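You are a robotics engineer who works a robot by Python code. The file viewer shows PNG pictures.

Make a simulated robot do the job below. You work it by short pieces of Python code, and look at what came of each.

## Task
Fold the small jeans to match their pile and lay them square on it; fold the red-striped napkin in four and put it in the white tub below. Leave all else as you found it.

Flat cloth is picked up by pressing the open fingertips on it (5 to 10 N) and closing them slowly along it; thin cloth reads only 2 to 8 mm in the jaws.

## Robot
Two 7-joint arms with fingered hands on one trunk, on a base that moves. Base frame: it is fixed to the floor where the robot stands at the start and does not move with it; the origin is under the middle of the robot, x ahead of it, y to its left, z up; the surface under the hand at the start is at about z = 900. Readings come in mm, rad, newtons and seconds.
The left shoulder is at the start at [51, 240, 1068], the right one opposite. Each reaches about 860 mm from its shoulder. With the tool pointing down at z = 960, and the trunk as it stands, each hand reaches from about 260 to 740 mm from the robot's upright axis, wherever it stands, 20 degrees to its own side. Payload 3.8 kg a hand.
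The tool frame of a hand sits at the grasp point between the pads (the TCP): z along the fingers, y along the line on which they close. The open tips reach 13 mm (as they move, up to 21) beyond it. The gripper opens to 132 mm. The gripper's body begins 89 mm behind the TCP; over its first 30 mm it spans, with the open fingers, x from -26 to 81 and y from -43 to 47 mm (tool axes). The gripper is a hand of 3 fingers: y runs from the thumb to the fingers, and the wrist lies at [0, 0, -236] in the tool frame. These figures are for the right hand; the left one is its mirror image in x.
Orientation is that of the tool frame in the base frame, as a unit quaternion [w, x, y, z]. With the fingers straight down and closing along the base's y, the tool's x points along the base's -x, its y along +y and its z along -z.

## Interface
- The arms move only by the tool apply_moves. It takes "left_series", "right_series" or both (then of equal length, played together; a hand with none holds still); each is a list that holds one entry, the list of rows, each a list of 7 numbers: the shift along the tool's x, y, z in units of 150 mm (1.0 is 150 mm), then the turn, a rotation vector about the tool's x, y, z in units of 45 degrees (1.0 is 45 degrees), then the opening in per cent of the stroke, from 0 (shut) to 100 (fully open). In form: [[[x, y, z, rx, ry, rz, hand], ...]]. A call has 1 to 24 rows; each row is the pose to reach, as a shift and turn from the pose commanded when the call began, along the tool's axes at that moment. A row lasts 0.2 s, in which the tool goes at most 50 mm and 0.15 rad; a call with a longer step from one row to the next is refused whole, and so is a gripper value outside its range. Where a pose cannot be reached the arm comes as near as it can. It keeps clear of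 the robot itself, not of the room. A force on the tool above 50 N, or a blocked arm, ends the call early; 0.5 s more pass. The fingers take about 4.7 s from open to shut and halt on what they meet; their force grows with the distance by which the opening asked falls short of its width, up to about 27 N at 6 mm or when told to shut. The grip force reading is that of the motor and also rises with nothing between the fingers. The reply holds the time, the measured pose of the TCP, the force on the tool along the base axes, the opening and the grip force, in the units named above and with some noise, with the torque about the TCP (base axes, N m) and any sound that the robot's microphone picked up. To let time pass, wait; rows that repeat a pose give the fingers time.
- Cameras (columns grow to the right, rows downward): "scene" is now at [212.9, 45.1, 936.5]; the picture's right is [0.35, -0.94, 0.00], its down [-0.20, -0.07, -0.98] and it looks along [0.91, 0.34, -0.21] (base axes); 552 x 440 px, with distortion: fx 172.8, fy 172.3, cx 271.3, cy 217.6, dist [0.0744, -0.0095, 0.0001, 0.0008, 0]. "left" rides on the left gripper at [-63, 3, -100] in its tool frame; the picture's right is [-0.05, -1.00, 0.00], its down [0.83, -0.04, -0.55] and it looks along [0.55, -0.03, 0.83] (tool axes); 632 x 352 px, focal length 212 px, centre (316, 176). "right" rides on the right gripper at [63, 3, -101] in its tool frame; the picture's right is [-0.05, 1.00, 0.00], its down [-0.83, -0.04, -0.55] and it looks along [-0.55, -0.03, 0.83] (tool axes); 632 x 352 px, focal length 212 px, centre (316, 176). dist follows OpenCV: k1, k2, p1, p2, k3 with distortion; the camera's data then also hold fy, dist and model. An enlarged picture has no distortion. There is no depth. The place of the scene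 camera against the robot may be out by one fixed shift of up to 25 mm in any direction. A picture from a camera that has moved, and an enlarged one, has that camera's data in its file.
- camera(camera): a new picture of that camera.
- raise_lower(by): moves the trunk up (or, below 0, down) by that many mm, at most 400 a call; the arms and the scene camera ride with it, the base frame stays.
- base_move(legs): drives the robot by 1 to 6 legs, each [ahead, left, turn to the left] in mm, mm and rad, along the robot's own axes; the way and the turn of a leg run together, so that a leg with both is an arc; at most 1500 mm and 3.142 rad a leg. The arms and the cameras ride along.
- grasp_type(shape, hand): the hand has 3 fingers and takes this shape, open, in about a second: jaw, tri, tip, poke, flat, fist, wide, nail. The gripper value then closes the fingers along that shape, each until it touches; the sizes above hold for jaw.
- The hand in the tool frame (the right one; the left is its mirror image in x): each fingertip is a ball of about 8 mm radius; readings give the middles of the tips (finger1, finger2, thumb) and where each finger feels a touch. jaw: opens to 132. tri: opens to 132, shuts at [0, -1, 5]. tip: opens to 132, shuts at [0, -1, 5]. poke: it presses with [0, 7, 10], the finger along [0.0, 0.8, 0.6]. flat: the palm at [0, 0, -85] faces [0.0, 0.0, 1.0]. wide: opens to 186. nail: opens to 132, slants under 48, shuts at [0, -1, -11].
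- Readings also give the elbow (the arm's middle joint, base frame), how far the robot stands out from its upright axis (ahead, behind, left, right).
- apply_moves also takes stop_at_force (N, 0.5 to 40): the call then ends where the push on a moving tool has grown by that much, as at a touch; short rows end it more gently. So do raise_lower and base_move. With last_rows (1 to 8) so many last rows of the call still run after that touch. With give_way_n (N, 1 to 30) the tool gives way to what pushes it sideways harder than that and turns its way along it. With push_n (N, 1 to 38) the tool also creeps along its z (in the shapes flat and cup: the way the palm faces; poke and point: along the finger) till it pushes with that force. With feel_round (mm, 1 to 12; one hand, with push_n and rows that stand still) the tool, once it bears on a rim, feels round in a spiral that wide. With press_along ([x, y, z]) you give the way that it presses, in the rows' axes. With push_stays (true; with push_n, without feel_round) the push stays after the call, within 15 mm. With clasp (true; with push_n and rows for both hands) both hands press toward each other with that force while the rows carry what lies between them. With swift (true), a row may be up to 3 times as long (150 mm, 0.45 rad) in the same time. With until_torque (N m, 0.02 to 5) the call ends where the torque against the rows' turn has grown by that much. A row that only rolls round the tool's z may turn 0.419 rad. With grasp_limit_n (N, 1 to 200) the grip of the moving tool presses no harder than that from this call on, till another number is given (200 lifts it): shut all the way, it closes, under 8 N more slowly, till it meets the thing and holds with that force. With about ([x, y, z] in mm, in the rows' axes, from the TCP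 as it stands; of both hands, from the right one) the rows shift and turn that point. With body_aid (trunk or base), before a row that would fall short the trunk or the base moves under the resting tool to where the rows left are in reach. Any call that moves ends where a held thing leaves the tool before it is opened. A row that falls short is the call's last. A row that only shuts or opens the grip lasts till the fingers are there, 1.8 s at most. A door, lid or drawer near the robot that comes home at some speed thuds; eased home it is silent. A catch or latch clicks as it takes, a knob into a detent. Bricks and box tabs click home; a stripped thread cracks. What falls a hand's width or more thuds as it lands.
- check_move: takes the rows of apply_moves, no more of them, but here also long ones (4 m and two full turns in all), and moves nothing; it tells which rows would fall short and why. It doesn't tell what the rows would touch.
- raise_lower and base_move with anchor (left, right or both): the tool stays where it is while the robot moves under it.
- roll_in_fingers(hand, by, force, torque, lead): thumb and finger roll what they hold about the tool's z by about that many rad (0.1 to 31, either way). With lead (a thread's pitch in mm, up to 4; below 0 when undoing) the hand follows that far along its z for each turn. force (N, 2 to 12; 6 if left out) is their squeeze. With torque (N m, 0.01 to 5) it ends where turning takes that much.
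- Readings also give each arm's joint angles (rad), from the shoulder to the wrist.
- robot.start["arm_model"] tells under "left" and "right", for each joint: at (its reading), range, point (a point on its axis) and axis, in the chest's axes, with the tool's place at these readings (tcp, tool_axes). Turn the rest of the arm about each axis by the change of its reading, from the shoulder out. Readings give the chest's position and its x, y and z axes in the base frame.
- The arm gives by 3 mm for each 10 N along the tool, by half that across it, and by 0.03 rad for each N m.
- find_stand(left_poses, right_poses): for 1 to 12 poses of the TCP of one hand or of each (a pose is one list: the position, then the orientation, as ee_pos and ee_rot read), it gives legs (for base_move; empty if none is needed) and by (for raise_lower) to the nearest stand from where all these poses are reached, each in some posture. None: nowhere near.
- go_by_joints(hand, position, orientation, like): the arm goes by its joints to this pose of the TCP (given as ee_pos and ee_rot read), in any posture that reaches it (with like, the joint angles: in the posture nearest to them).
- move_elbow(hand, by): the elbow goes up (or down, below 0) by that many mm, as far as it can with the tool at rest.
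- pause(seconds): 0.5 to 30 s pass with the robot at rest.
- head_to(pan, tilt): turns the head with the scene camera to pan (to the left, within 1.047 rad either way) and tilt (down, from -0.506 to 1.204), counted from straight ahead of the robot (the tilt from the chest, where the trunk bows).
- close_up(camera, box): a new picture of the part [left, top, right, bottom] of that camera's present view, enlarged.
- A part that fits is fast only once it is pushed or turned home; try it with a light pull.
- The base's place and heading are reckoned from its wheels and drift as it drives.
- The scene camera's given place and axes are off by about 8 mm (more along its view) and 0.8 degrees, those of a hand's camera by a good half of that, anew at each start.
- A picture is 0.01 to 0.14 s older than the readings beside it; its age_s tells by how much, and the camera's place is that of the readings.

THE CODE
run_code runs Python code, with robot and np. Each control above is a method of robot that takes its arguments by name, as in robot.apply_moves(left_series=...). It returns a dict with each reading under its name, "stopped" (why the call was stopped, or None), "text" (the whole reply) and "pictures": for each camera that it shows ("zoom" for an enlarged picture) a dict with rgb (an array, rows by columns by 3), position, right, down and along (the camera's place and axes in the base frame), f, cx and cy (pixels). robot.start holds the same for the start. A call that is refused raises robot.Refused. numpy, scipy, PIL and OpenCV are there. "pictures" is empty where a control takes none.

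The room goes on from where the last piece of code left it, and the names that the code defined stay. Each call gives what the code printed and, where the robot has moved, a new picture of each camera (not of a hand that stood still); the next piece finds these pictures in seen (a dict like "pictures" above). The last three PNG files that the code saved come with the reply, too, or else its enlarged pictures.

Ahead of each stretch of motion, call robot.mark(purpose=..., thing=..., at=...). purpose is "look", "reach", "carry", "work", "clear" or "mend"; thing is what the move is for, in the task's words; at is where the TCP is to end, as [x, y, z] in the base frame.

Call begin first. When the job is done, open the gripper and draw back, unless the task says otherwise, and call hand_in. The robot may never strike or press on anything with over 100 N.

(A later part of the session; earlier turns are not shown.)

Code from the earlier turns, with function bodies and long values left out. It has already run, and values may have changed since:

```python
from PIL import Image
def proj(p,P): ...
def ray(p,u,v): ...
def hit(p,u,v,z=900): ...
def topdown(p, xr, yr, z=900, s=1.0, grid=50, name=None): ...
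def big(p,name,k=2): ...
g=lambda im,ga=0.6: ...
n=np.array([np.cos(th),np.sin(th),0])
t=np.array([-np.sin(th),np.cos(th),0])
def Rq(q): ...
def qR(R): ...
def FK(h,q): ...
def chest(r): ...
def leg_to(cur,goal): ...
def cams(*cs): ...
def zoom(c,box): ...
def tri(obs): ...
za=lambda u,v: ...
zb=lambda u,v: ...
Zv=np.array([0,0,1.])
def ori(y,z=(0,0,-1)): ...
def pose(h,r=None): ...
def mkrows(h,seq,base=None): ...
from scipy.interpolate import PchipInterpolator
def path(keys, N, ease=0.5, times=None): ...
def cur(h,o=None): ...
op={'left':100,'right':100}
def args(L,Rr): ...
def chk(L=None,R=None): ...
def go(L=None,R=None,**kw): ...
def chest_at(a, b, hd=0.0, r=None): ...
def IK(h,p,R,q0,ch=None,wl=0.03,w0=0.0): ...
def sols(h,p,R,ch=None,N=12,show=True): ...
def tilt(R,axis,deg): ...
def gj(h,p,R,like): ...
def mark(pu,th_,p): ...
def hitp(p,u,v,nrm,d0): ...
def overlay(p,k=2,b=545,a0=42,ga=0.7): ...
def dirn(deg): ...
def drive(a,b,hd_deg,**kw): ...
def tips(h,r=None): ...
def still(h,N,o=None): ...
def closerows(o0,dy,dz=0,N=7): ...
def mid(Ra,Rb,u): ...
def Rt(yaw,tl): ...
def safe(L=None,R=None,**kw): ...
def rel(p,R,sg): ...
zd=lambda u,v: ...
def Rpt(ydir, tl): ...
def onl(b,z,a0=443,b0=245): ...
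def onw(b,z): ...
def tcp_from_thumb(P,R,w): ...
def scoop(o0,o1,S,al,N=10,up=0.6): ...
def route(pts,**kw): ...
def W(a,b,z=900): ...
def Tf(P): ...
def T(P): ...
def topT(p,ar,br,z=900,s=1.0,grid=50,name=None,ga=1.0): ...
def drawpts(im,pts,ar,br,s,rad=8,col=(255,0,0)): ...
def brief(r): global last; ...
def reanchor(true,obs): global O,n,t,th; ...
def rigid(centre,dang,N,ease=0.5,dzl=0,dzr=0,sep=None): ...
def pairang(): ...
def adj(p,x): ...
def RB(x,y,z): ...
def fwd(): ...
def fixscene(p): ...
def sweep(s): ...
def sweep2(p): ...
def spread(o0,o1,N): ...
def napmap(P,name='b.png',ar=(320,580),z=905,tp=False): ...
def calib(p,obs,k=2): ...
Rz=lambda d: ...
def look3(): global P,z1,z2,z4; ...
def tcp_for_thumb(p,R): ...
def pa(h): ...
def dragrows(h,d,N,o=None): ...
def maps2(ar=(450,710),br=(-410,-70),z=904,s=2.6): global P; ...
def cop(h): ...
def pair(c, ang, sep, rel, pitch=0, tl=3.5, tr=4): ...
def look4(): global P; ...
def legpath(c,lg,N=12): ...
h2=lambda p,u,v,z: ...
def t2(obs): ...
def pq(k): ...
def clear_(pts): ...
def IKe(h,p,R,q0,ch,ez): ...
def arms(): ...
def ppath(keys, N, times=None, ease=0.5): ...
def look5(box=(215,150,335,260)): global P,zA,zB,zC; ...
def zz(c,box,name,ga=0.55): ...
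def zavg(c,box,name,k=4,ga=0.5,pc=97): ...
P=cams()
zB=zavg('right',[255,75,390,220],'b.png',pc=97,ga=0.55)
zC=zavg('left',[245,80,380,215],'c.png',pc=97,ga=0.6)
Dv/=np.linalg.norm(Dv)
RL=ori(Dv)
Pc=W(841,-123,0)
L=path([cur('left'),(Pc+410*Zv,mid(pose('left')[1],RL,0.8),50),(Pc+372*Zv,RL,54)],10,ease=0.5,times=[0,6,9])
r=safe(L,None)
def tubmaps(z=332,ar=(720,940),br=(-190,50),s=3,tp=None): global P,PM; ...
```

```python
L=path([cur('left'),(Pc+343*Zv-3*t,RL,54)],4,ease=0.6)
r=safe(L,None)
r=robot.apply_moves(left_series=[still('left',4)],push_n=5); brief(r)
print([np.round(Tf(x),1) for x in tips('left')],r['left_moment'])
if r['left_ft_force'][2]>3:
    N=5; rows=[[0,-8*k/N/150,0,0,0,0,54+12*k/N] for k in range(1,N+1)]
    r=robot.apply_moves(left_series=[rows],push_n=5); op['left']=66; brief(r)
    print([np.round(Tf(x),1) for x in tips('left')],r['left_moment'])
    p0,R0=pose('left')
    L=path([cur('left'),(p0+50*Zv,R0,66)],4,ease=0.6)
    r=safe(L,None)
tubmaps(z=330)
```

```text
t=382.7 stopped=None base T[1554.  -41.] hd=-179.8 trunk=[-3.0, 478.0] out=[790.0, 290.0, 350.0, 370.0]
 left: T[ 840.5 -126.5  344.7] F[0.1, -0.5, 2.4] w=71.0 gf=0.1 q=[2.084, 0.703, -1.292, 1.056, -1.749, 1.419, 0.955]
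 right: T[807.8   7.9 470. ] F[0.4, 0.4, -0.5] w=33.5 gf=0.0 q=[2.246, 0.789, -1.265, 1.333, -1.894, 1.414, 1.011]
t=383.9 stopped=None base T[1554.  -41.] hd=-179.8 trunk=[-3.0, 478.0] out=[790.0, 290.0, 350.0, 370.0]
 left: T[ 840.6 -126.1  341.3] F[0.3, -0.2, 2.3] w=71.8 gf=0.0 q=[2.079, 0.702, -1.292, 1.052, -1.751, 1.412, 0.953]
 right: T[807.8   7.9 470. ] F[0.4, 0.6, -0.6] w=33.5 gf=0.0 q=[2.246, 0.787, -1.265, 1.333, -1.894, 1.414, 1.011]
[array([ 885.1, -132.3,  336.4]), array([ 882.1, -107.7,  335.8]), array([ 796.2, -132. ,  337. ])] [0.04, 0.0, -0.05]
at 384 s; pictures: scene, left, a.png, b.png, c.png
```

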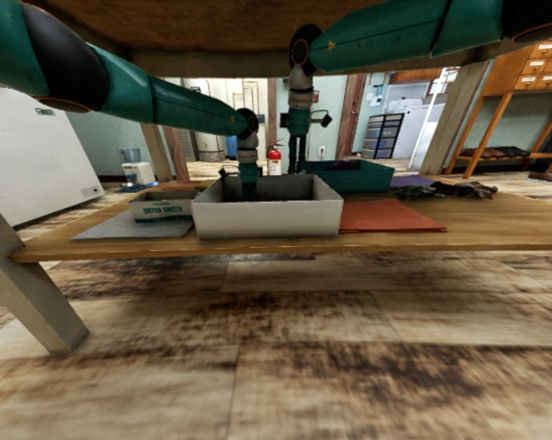

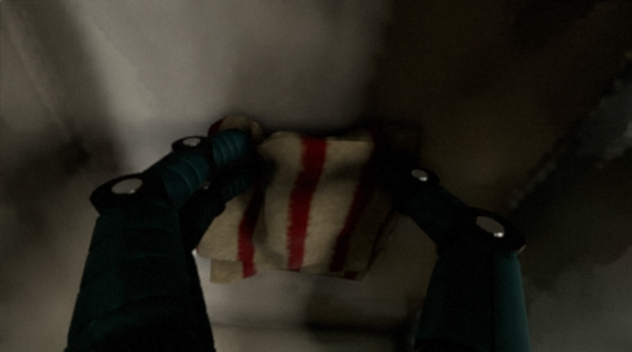

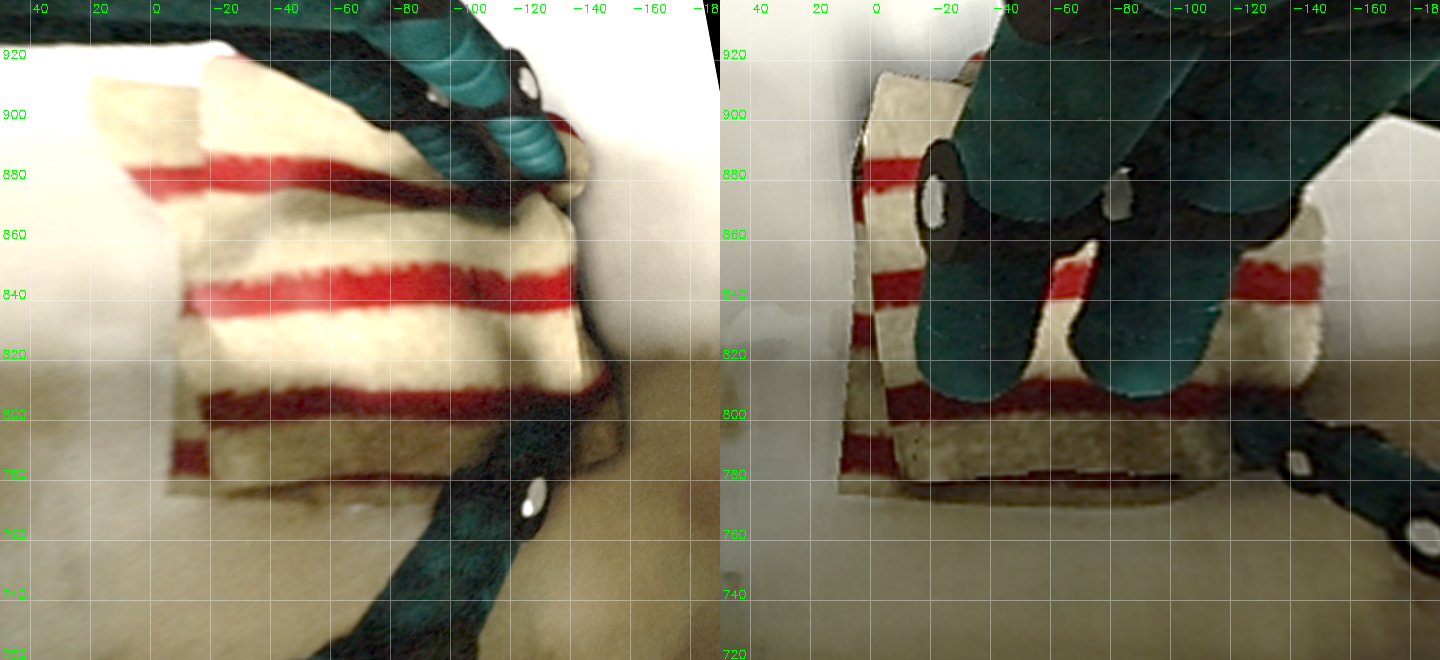

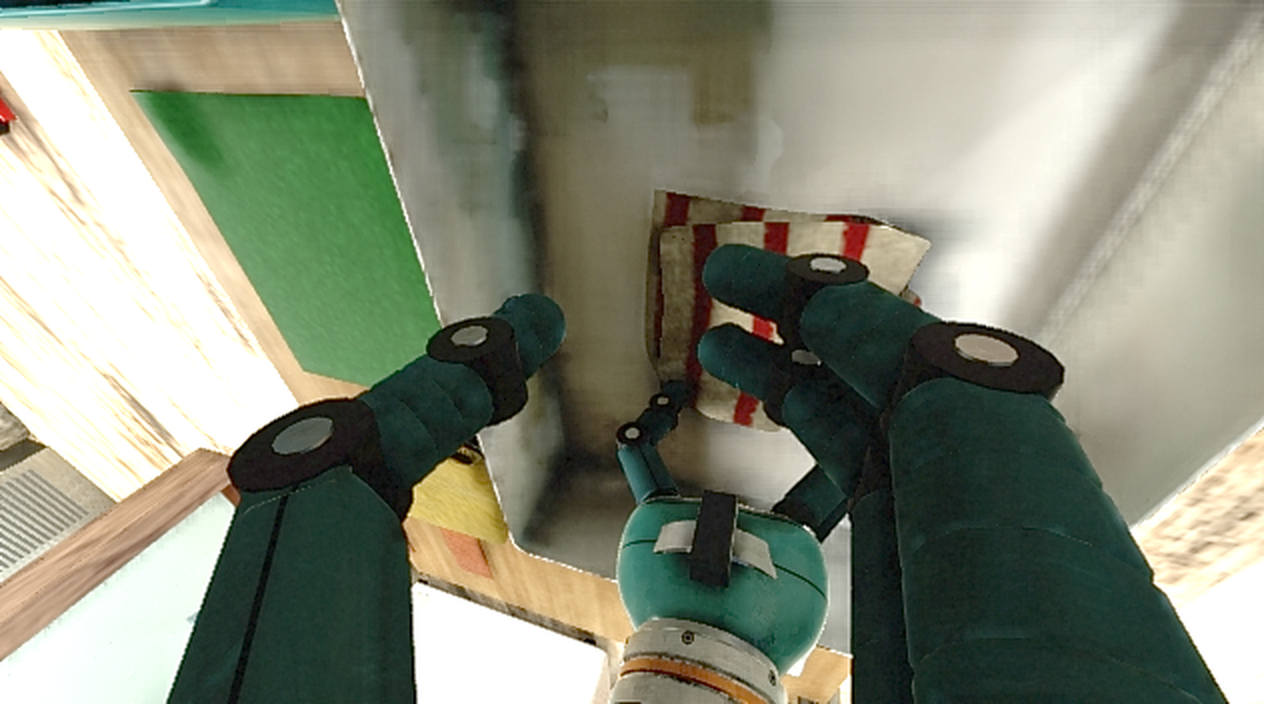

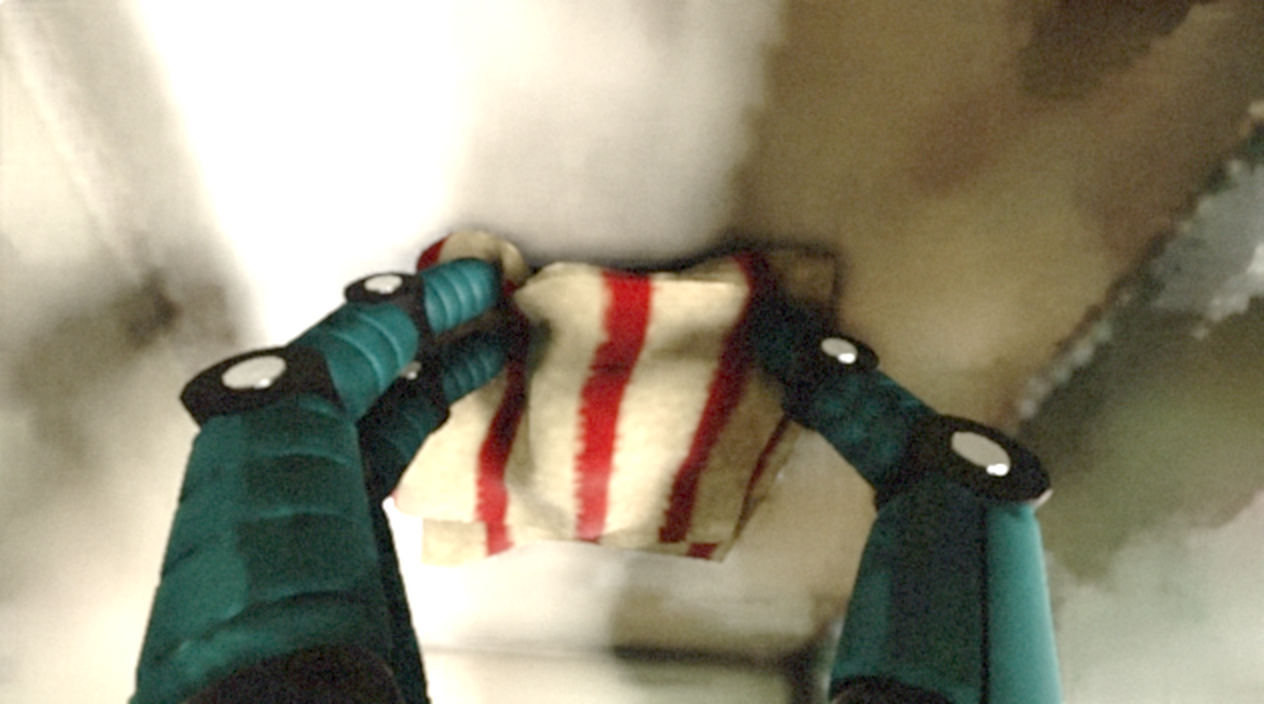

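```python
r=robot.apply_moves(left_series=[still('left',2)],push_n=6); brief(r)
N=5; rows=[[0,-7*k/N/150,0,0,0,0,54+10.5*k/N] for k in range(1,N+1)]
r=robot.apply_moves(left_series=[rows],push_n=6); op['left']=64.5; brief(r)
print([np.round(Tf(x),1) for x in tips('left')],r['left_moment'])
p0,R0=pose('left')
A,B=pair(W(880,-68,470),270,150,0,pitch=18,tl=2,tr=2)
L=path([cur('left'),(p0+45*Zv,R0,64.5),(A[0],A[1],64.5)],9,ease=0.5,times=[0,4,9])
R_=path([cur('right'),(B[0],B[1],27)],9,ease=0.5)
mark('clear','red-striped napkin',A[0])
r=safe(L,R_); arms()
tubmaps(z=328)
zB=zavg('right',[255,75,390,220],'b.png',pc=97,ga=0.55); zC=zavg('left',[245,80,380,215],'c.png',pc=97,ga=0.6)
```

```text
t=384.5 stopped=None base T[1554.  -41.] hd=-179.8 trunk=[-3.0, 478.0] out=[790.0, 290.0, 350.0, 370.0]
 left: T[ 840.3 -125.9  340.8] F[1.0, -0.4, 6.1] w=71.4 gf=0.0 q=[2.079, 0.698, -1.292, 1.049, -1.751, 1.412, 0.949]
 right: T[807.9   7.9 470.1] F[0.4, 0.4, -0.4] w=33.5 gf=0.1 q=[2.246, 0.787, -1.265, 1.333, -1.894, 1.414, 1.011]
t=386.0 stopped=None base T[1554.  -41.] hd=-179.8 trunk=[-3.0, 478.0] out=[790.0, 290.0, 340.0, 370.0]
 left: T[ 833.8 -126.4  340.1] F[-1.0, -0.4, 5.1] w=88.1 gf=5.4 q=[2.084, 0.679, -1.29, 0.993, -1.744, 1.41, 0.915]
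 right: T[807.8   8.  470.1] F[0.4, 0.5, -0.6] w=33.5 gf=0.0 q=[2.246, 0.787, -1.265, 1.333, -1.894, 1.414, 1.011]
[array([ 887.3, -131.5,  335.5]), array([ 884.4, -107.2,  334.9]), array([ 779.7, -133.3,  335.9])] [0.14, -0.18, 0.0]
t=387.1 stopped=stopped in row 4 (left hand): the held thing left the tool; the commanded pose is now the measured one base T[1554.  -41.] hd=-179.8 trunk=[-3.0, 478.0] out=[790.0, 290.0, 350.0, 380.0]
 left: T[ 834.3 -126.8  373. ] F[0.1, -0.4, -0.1] w=78.4 gf=0.1 q=[2.124, 0.717, -1.276, 1.061, -1.731, 1.463, 0.948]
 right: T[834.2   8.  470. ] F[0.3, 0.3, -0.5] w=33.5 gf=0.0 q=[2.231, 0.834, -1.262, 1.475, -1.906, 1.438, 1.101]
 stopped in row 4 (left hand): the held thing left the tool; the commanded pose is now the measured one
left shoulder [1374. -272.  704.] elbow [1060. -323.  644.] wrist [ 836. -127.  609.] gap 130
right shoulder [1373.  195.  706.] elbow [1059.  273.  688.] wrist [907.  16. 695.] gap 75
at 387 s; pictures: scene, right, left, a.png, b.png, c.png
```

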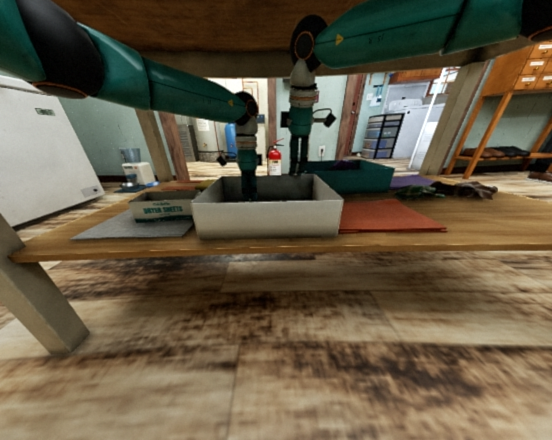

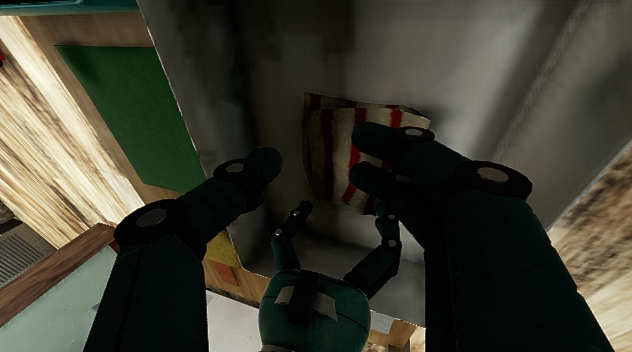

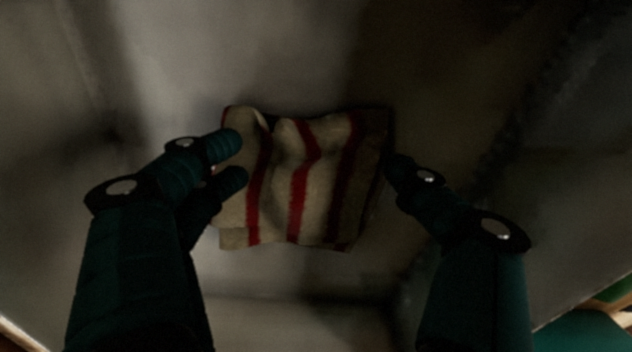

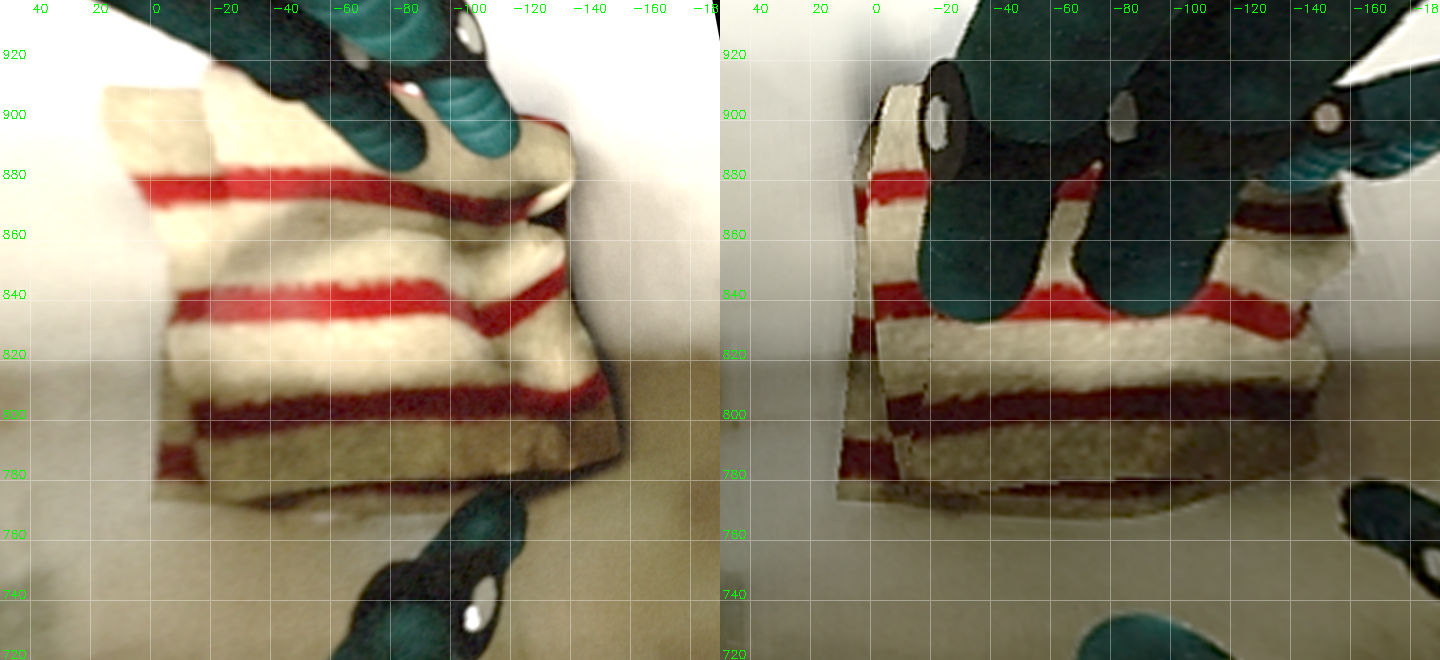

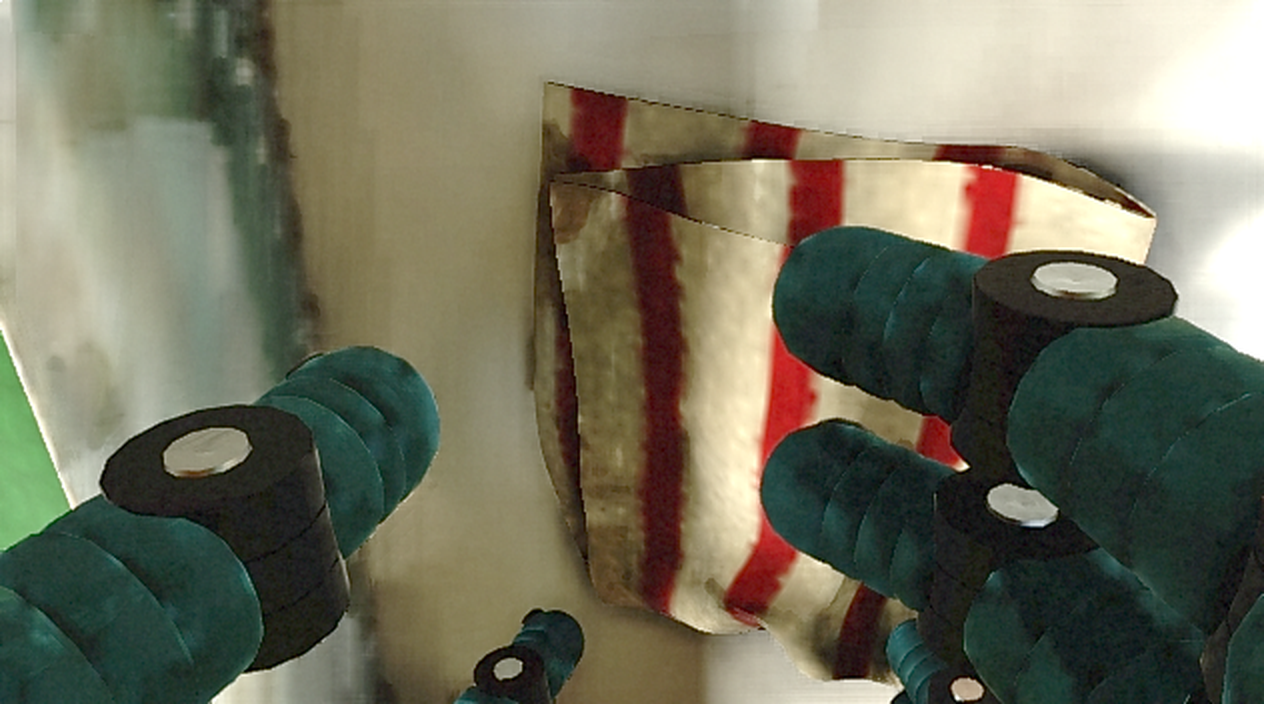

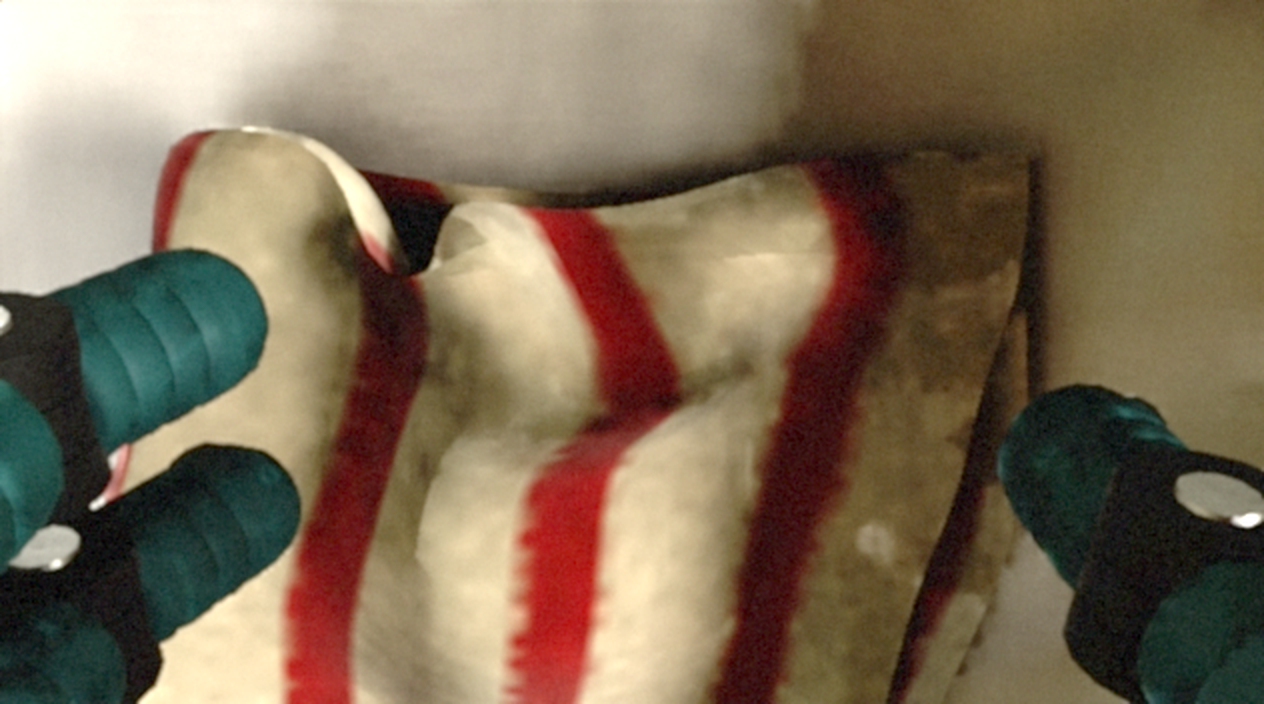

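```python
for nm,a_,b_ in [('s6 kink',(737,610),(660,402)),('s6 border',(762,628),(560,210)),('border end',(597,597),(1030,155)),('s7 border',(655,607),(845,162)),('s5 border',(850,676),(392,262))]:
    print(nm,t2([(zB,*a_),(zC,*b_)]))
zE=zavg('left',[200,95,410,265],'c.png',pc=97,ga=0.55)
zF=zavg('right',[290,80,445,225],'b.png',pc=97,ga=0.55)
```

```text
s6 kink (array([ 833., -122.,  348.]), [1.2, 1.2])
s6 border (array([ 844., -140.,  335.]), [3.9, 3.9])
border end (array([ 784., -154.,  320.]), [1.0, 1.0])
s7 border (array([ 808., -150.,  324.]), [3.4, 3.4])
s5 border (array([ 867., -136.,  350.]), [0.7, 0.7])
at 387 s; pictures: c.png, b.png
```

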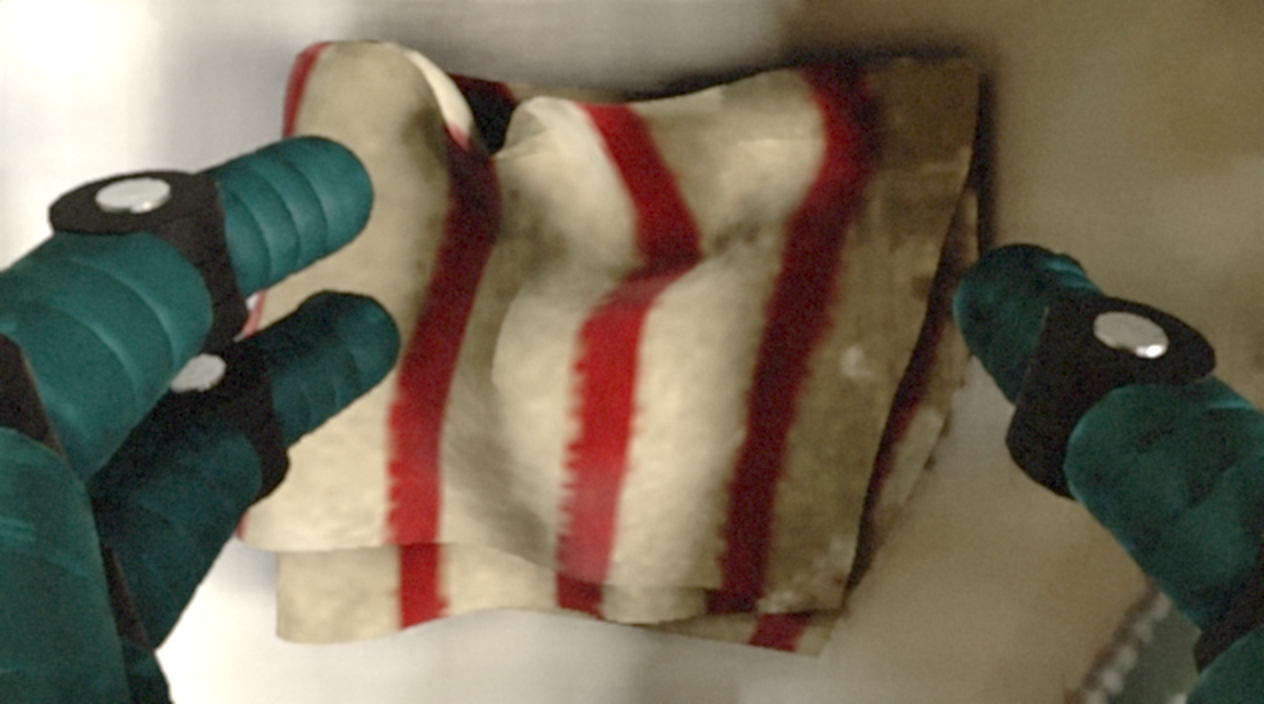

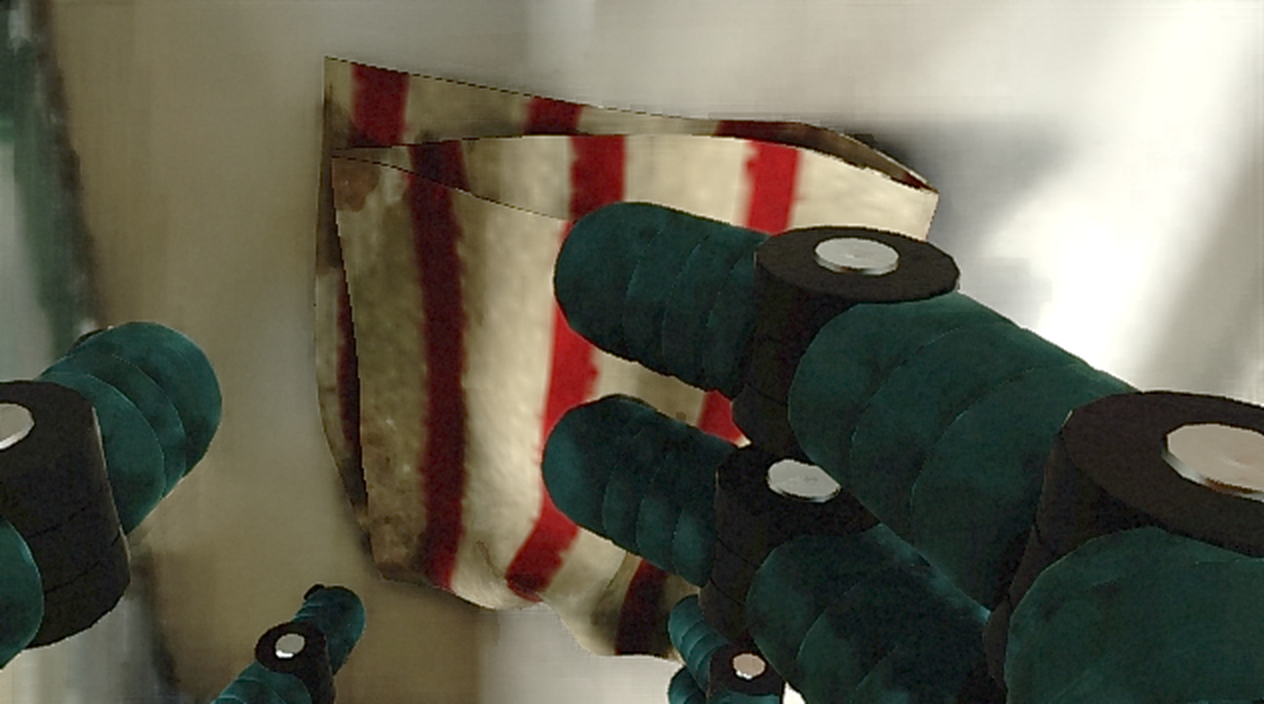

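```python
op['left']=59
RL=Rpt(n,-20)
fing=np.array([0,47.5,5.3])
def tcp_f(p): return p-RL@fing
pat=tcp_f(W(842,-103,343))
print(np.round(Tf(pat)),np.round(Tf(pat+RL@np.array([0,-48,4.3]))))
L=path([cur('left'),(pat+32*Zv,RL,59),(pat,RL,59)],8,ease=0.5,times=[0,5,8])
A,B=pair(W(885,-50,478),270,170,0,pitch=22,tl=2,tr=2)
R_=path([cur('right'),(B[0],B[1],27)],8,ease=0.5)
mark('work','red-striped napkin',pat-8*Zv)
r=safe(L,R_)
if r and not r['stopped']:
    r=robot.apply_moves(left_series=[still('left',5)],push_n=4,press_along=pa('left')); brief(r)
    print([np.round(Tf(x),1) for x in tips('left')])
    p0,R0=pose('left')
    L=path([cur('left'),(p0+50*Zv,R0,59),(A[0],A[1],59)],9,ease=0.5,times=[0,4,9])
    mark('clear','red-striped napkin',A[0])
    r=safe(L,None); arms()
tubmaps(z=328)
zB=zavg('right',[255,80,390,225],'b.png',pc=97,ga=0.55); zC=zavg('left',[245,80,380,225],'c.png',pc=97,ga=0.6)
```

```text
[ 799. -103.  364.] [ 753. -103.  377.]
t=389.2 stopped=None base T[1554.  -41.] hd=-179.8 trunk=[-3.0, 478.0] out=[810.0, 290.0, 360.0, 420.0]
 left: T[ 799.8 -102.7  364.2] F[0.1, 0.0, 0.3] w=76.8 gf=0.0 q=[2.1, 0.749, -1.347, 1.271, -2.04, 1.236, 1.077]
 right: T[885.2  34.9 477.7] F[0.3, 0.3, -0.5] w=33.5 gf=0.1 q=[2.187, 0.995, -1.248, 1.82, -1.977, 1.47, 1.288]
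t=390.4 stopped=None base T[1554.  -41.] hd=-179.8 trunk=[-3.0, 478.0] out=[810.0, 290.0, 360.0, 420.0]
 left: T[ 799.4 -103.2  357. ] F[0.0, 0.0, 1.4] w=76.8 gf=0.0 q=[2.089, 0.742, -1.351, 1.258, -2.046, 1.222, 1.073]
 right: T[885.2  34.4 477.8] F[0.2, 0.4, -0.4] w=33.5 gf=0.2 q=[2.187, 0.993, -1.25, 1.819, -1.976, 1.471, 1.286]
[array([ 841.3, -115.5,  336.8]), array([841.8, -91.9, 335.9]), array([ 753.3, -103.1,  370. ])]
t=392.7 stopped=None base T[1554.  -41.] hd=-179.8 trunk=[-3.0, 478.0] out=[720.0, 290.0, 440.0, 420.0]
 left: T[ 885.3 -135.2  477.6] F[-0.2, 0.1, 0.2] w=76.8 gf=0.1 q=[2.176, 1.065, -1.251, 1.855, -1.962, 1.442, 1.339]
 right: T[885.1  34.7 477.6] F[0.3, 0.3, -0.7] w=33.5 gf=0.1 q=[2.187, 0.993, -1.25, 1.819, -1.976, 1.47, 1.286]
left shoulder [1373. -272.  705.] elbow [1086. -421.  694.] wrist [ 974. -144.  697.] gap 73
right shoulder [1373.  195.  705.] elbow [1076.  323.  690.] wrist [973.  43. 696.] gap 74
at 393 s; pictures: scene, right, left, a.png, b.png, c.png
```

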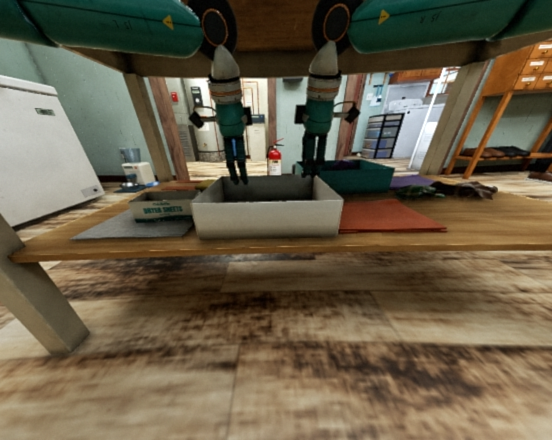

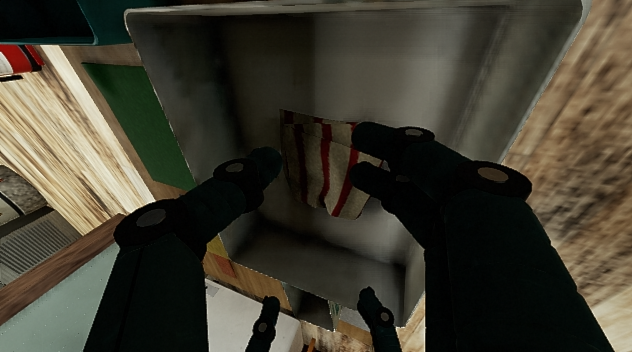

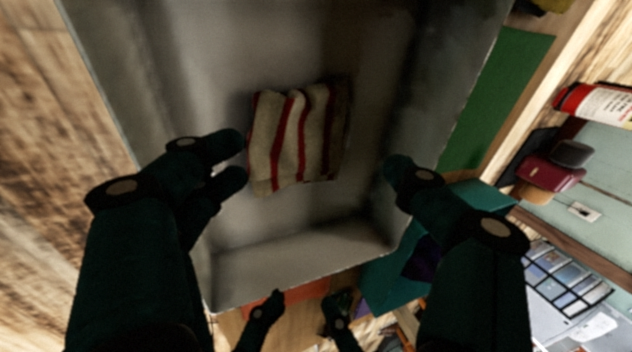

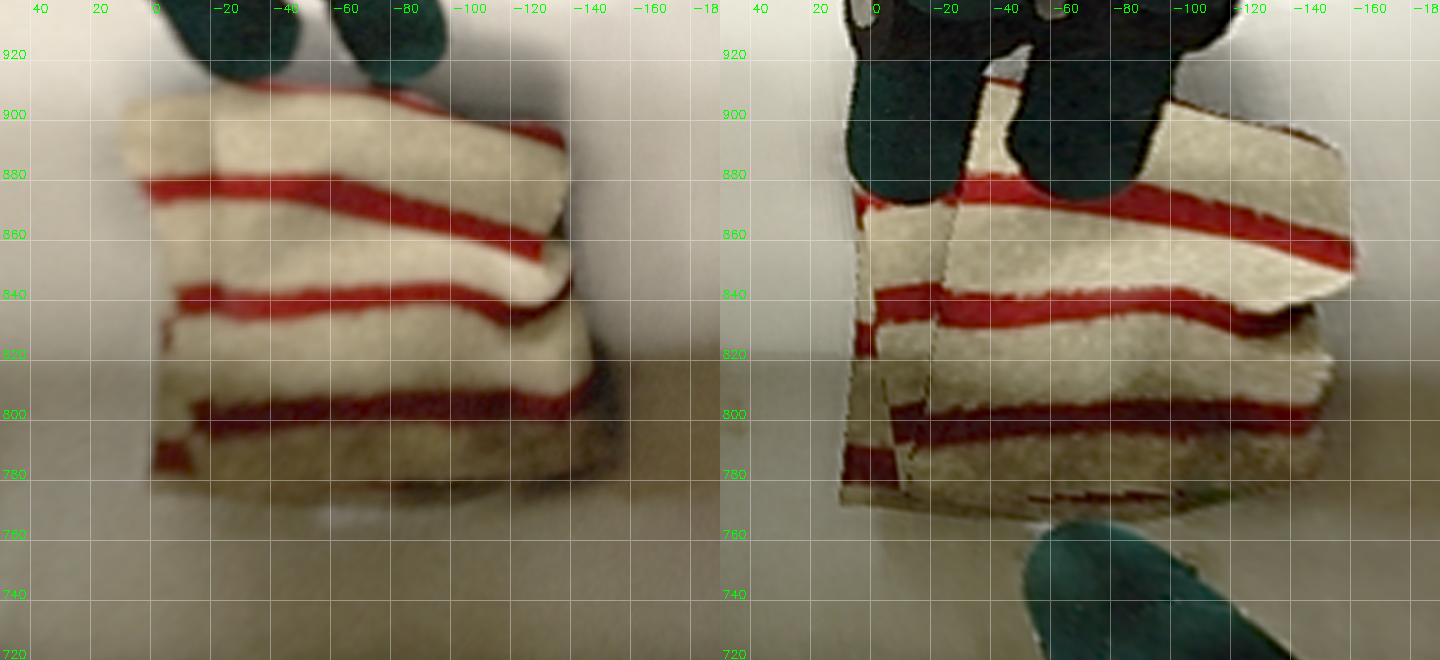

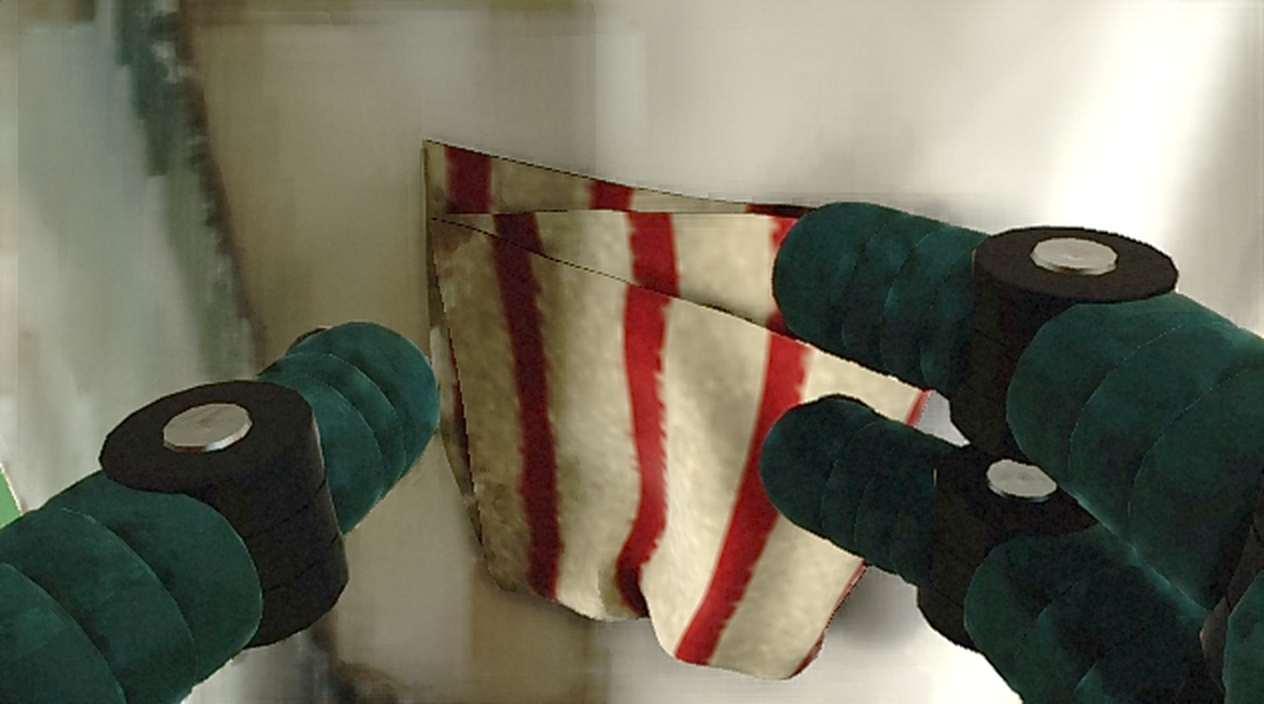

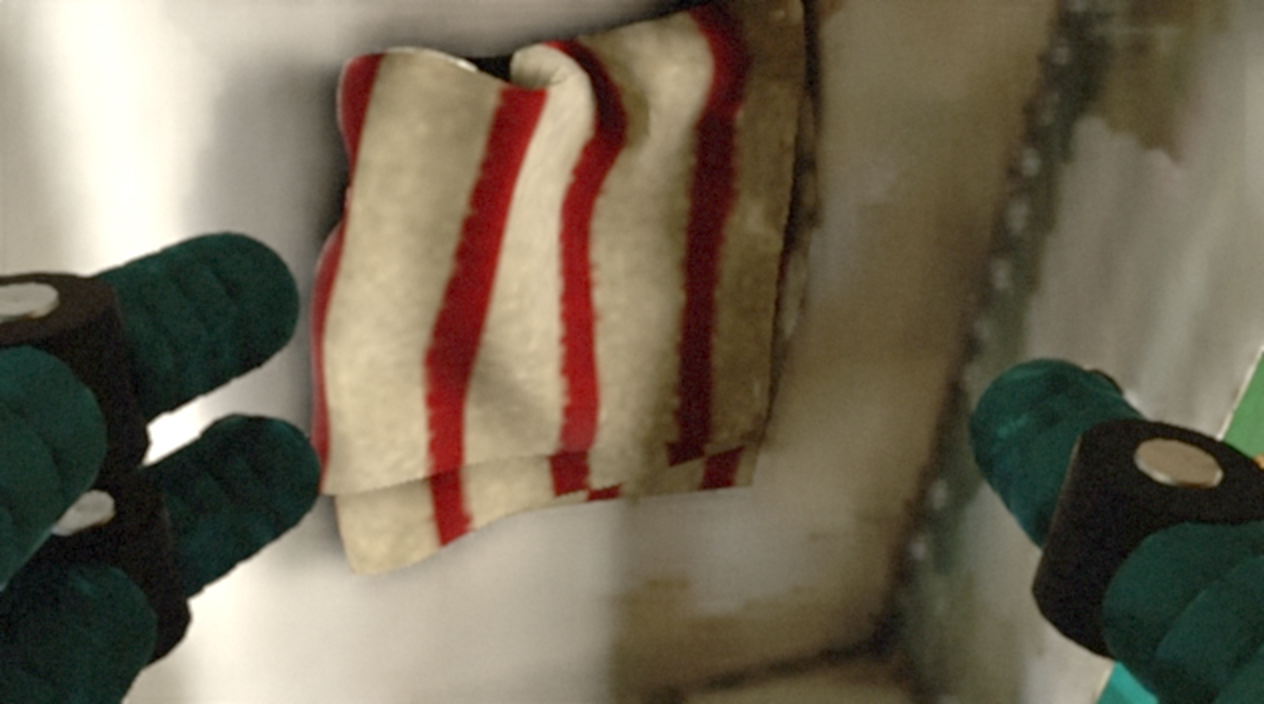

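```python
for nm,a_,b_ in [('s5 border',(692,661),(522,89)),('centre corner',(795,678),(380,55)),('s6 kink',(628,580),(610,135)),('low-left',(425,140),(752,485)),('top-right',(432,217),(762,440)),('top s6 edge',(648,289),(578,451)),('top s5 edge',(787,338),(446,471)),('top fold end',(925,390),(325,494)),('low s6',(650,212),(570,494)),('s7 border',(543,596),(712,8))]:
    print(nm,t2([(zB,*a_),(zC,*b_)]))
```

```text
s5 border (array([ 863., -137.,  350.]), [0.5, 0.5])
centre corner (array([ 893., -142.,  342.]), [1.0, 1.0])
s6 kink (array([ 837., -122.,  338.]), [0.8, 0.8])
low-left (array([770.,   8., 322.]), [0.2, 0.2])
top-right (array([771., -14., 325.]), [0.2, 0.2])
top s6 edge (array([838., -23., 329.]), [0.5, 0.5])
top s5 edge (array([879., -28., 335.]), [0.0, 0.0])
top fold end (array([913., -31., 342.]), [1.4, 1.4])
low s6 (array([837.,  -3., 324.]), [0.2, 0.2])
s7 border (array([ 805., -148.,  328.]), [4.4, 4.4])
at 393 s; pictures: none, as the robot has not moved
```

```python
K=np.array([(885,-50,478,170,22),(935,-50,490,180,35),(1020,-48,492,200,30),(1124,-45,492,260,6)],float); tm=np.array([0,2.6,5,9.5])/9.5
N=11; u=np.arange(1,N+1)/N; u=np.clip(0.6*u+0.4*(3*u*u-2*u**3),0,1); X=PchipInterpolator(tm,K)(u)
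L=[];R_=[]
for x,uu in zip(X,u):
    A,B=pair(W(*x[:3]),270,x[3],0,pitch=x[4],tl=2,tr=2); L.append((A[0],A[1],59+11*uu)); R_.append((B[0],B[1],27+43*uu))
print([ (round(Tf(k[0]-236*k[1][:,2])[0]),round((k[0]-236*k[1][:,2])[2])) for k in L])
mark('clear','red-striped napkin',W(1214,85,960))
r=safe(L,R_); arms()
if r and not r['stopped']:
    r=robot.base_move(legs=[[-90,0,0]]); brief(r); arms()
    print([np.round(Tf(x)) for h in('left','right') for x in tips(h)])
```

```text
[(1000, 692), (1031, 687), (1061, 683), (1088, 685), (1119, 691), (1143, 698), (1156, 705), (1162, 713), (1162, 719), (1156, 724), (1149, 727)]
NOT MOVED left hand would fall short: row 8, 9, 10 (row 8: joint 4, 6 at its end (1 is at the shoulder); short by 26.0 mm and 0.087 rad; another posture of the arm reaches the last pose; with body_aid the robot looks for a place from which the rows are in reach)
right hand would fall short: row 8, 9, 10 (row 8: joint 4, 6 at its end (1 is at the shoulder); short by 10.0 mm and 0.017 rad; another posture of the arm reaches the last pose; with body_aid the robot looks for a place from which the rows are in reach)
left fingertips at the last pose, as now bent (base frame): [[1113.0, 329.0, 481.0], [1103.0, 351.0, 482.0], [1024.0, 297.0, 493.0]]
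right fingertips at the last pose, as now bent (base frame): [[974.0, 577.0, 482.0], [985.0, 555.0, 484.0], [933.0, 542.0, 490.0]]
left shoulder [1373. -272.  705.] elbow [1086. -421.  694.] wrist [ 974. -144.  697.] gap 73
right shoulder [1373.  195.  705.] elbow [1076.  323.  690.] wrist [973.  43. 696.] gap 74
at 393 s; pictures: scene
```

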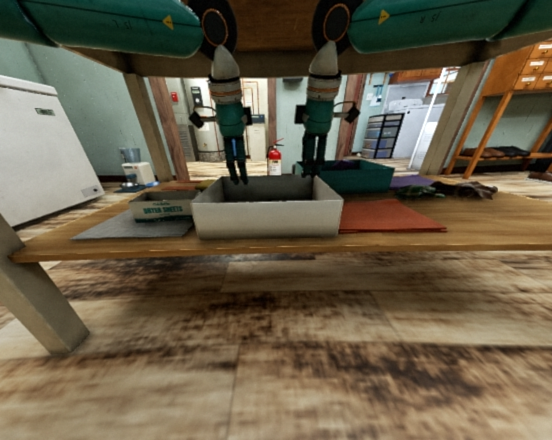

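```python
K=np.array([(885,-50,478,170,22),(935,-50,490,180,33),(1010,-48,494,195,24),(1092,-45,500,210,3)],float); tm=np.array([0,2.6,5,8.5])/8.5
N=10; u=np.arange(1,N+1)/N; u=np.clip(0.6*u+0.4*(3*u*u-2*u**3),0,1); X=PchipInterpolator(tm,K)(u)
L=[];R_=[]
for x,uu in zip(X,u):
    A,B=pair(W(*x[:3]),270,x[3],0,pitch=x[4],tl=2,tr=2); L.append((A[0],A[1],59+11*uu)); R_.append((B[0],B[1],27+43*uu))
print([ (round(Tf(k[0]-236*k[1][:,2])[0]),round((k[0]-236*k[1][:,2])[2])) for k in L])
r=safe(L,R_); arms()
if r and not r['stopped']:
    r=robot.base_move(legs=[[-115,0,0]]); brief(r); arms()
    print([np.round(Tf(x)) for h in('left','right') for x in tips(h)])
```

```text
[(999, 693), (1028, 689), (1055, 687), (1078, 691), (1097, 702), (1108, 712), (1114, 721), (1114, 728), (1110, 733), (1104, 736)]
t=395.1 stopped=None base T[1554.  -41.] hd=-179.8 trunk=[-3.0, 478.0] out=[530.0, 300.0, 480.0, 470.0]
 left: T[1091.6 -150.   499.9] F[0.0, -0.2, -0.1] w=91.3 gf=0.0 q=[2.162, 1.199, -1.126, 2.354, -1.546, 1.618, 1.691]
 right: T[1092.2   60.1  499.8] F[0.0, 0.4, -0.5] w=88.5 gf=0.0 q=[2.176, 1.148, -1.134, 2.339, -1.555, 1.632, 1.644]
left shoulder [1373. -272.  706.] elbow [1108. -458.  708.] wrist [1104. -160.  736.] gap 80
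right shoulder [1373.  195.  706.] elbow [1098.  367.  706.] wrist [1105.   69.  736.] gap 76
t=396.5 stopped=None base T[1665.  -40.] hd=-180.0 trunk=[-5.0, 476.0] out=[530.0, 300.0, 480.0, 470.0]
 left: T[1208.5 -150.5  500.3] F[0.3, -0.1, -0.2] w=91.3 gf=0.1 q=[2.164, 1.197, -1.127, 2.356, -1.548, 1.618, 1.693]
 right: T[1208.4   59.7  500.2] F[0.1, 0.4, -0.3] w=91.7 gf=0.0 q=[2.176, 1.148, -1.134, 2.339, -1.555, 1.632, 1.646]
left shoulder [1490. -272.  706.] elbow [1226. -458.  709.] wrist [1222. -160.  736.] gap 186
right shoulder [1489.  195.  706.] elbow [1214.  366.  707.] wrist [1221.   69.  736.] gap 179
[array([1263., -159.,  492.]), array([1262., -135.,  492.]), array([1153., -152.,  499.]), array([1261.,   75.,  492.]), array([1262.,   50.,  492.]), array([1154.,   57.,  500.])]
at 396 s; pictures: scene, right, left
```

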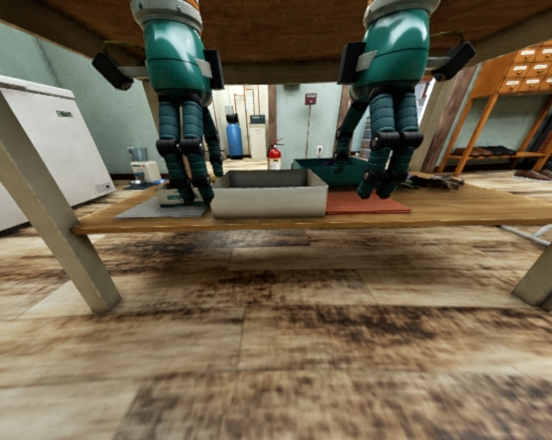

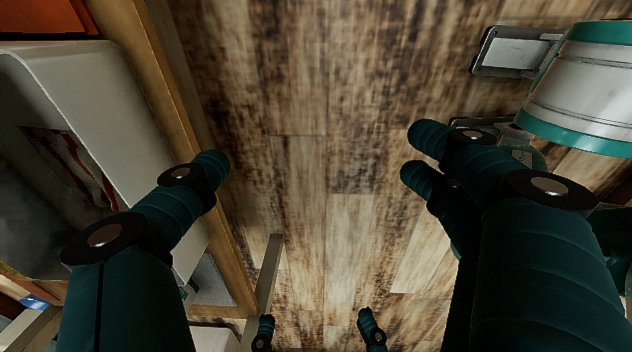

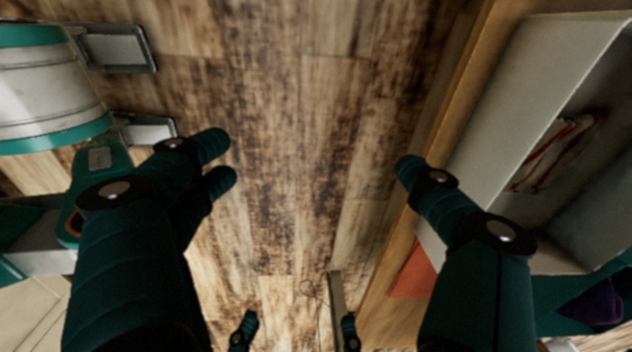

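```python
r=robot.raise_lower(by=400); brief(r)
P=cams('scene'); S=P['scene']; big(S,'a.png',2)
def px(p,X):
    return [int(v) for v in np.ravel(proj(p,X))]
u,v=px(S,W(840,-60,330))[:2]; print(u,v)
z_=zoom('scene',[u-60,v-48,u+60,v+48]); Image.fromarray(g(z_['rgb'],0.7)).resize((1104,886),Image.LANCZOS).save('b.png')
```

```text
t=402.0 stopped=None base T[1666.  -40.] hd=-180.0 trunk=[-405.0, 76.0] out=[530.0, 280.0, 460.0, 460.0]
 left: T[1209.1 -150.7  898.7] F[-0.1, -0.2, 0.0] w=91.3 gf=0.0 q=[1.625, 0.97, -0.972, 1.99, -1.646, 1.702, 1.384]
 right: T[1208.8   60.   898.6] F[0.2, 0.4, -0.5] w=91.7 gf=0.1 q=[1.648, 0.935, -0.991, 1.97, -1.648, 1.707, 1.326]
267 281
at 402 s; pictures: scene, right, left, a.png, b.png
```

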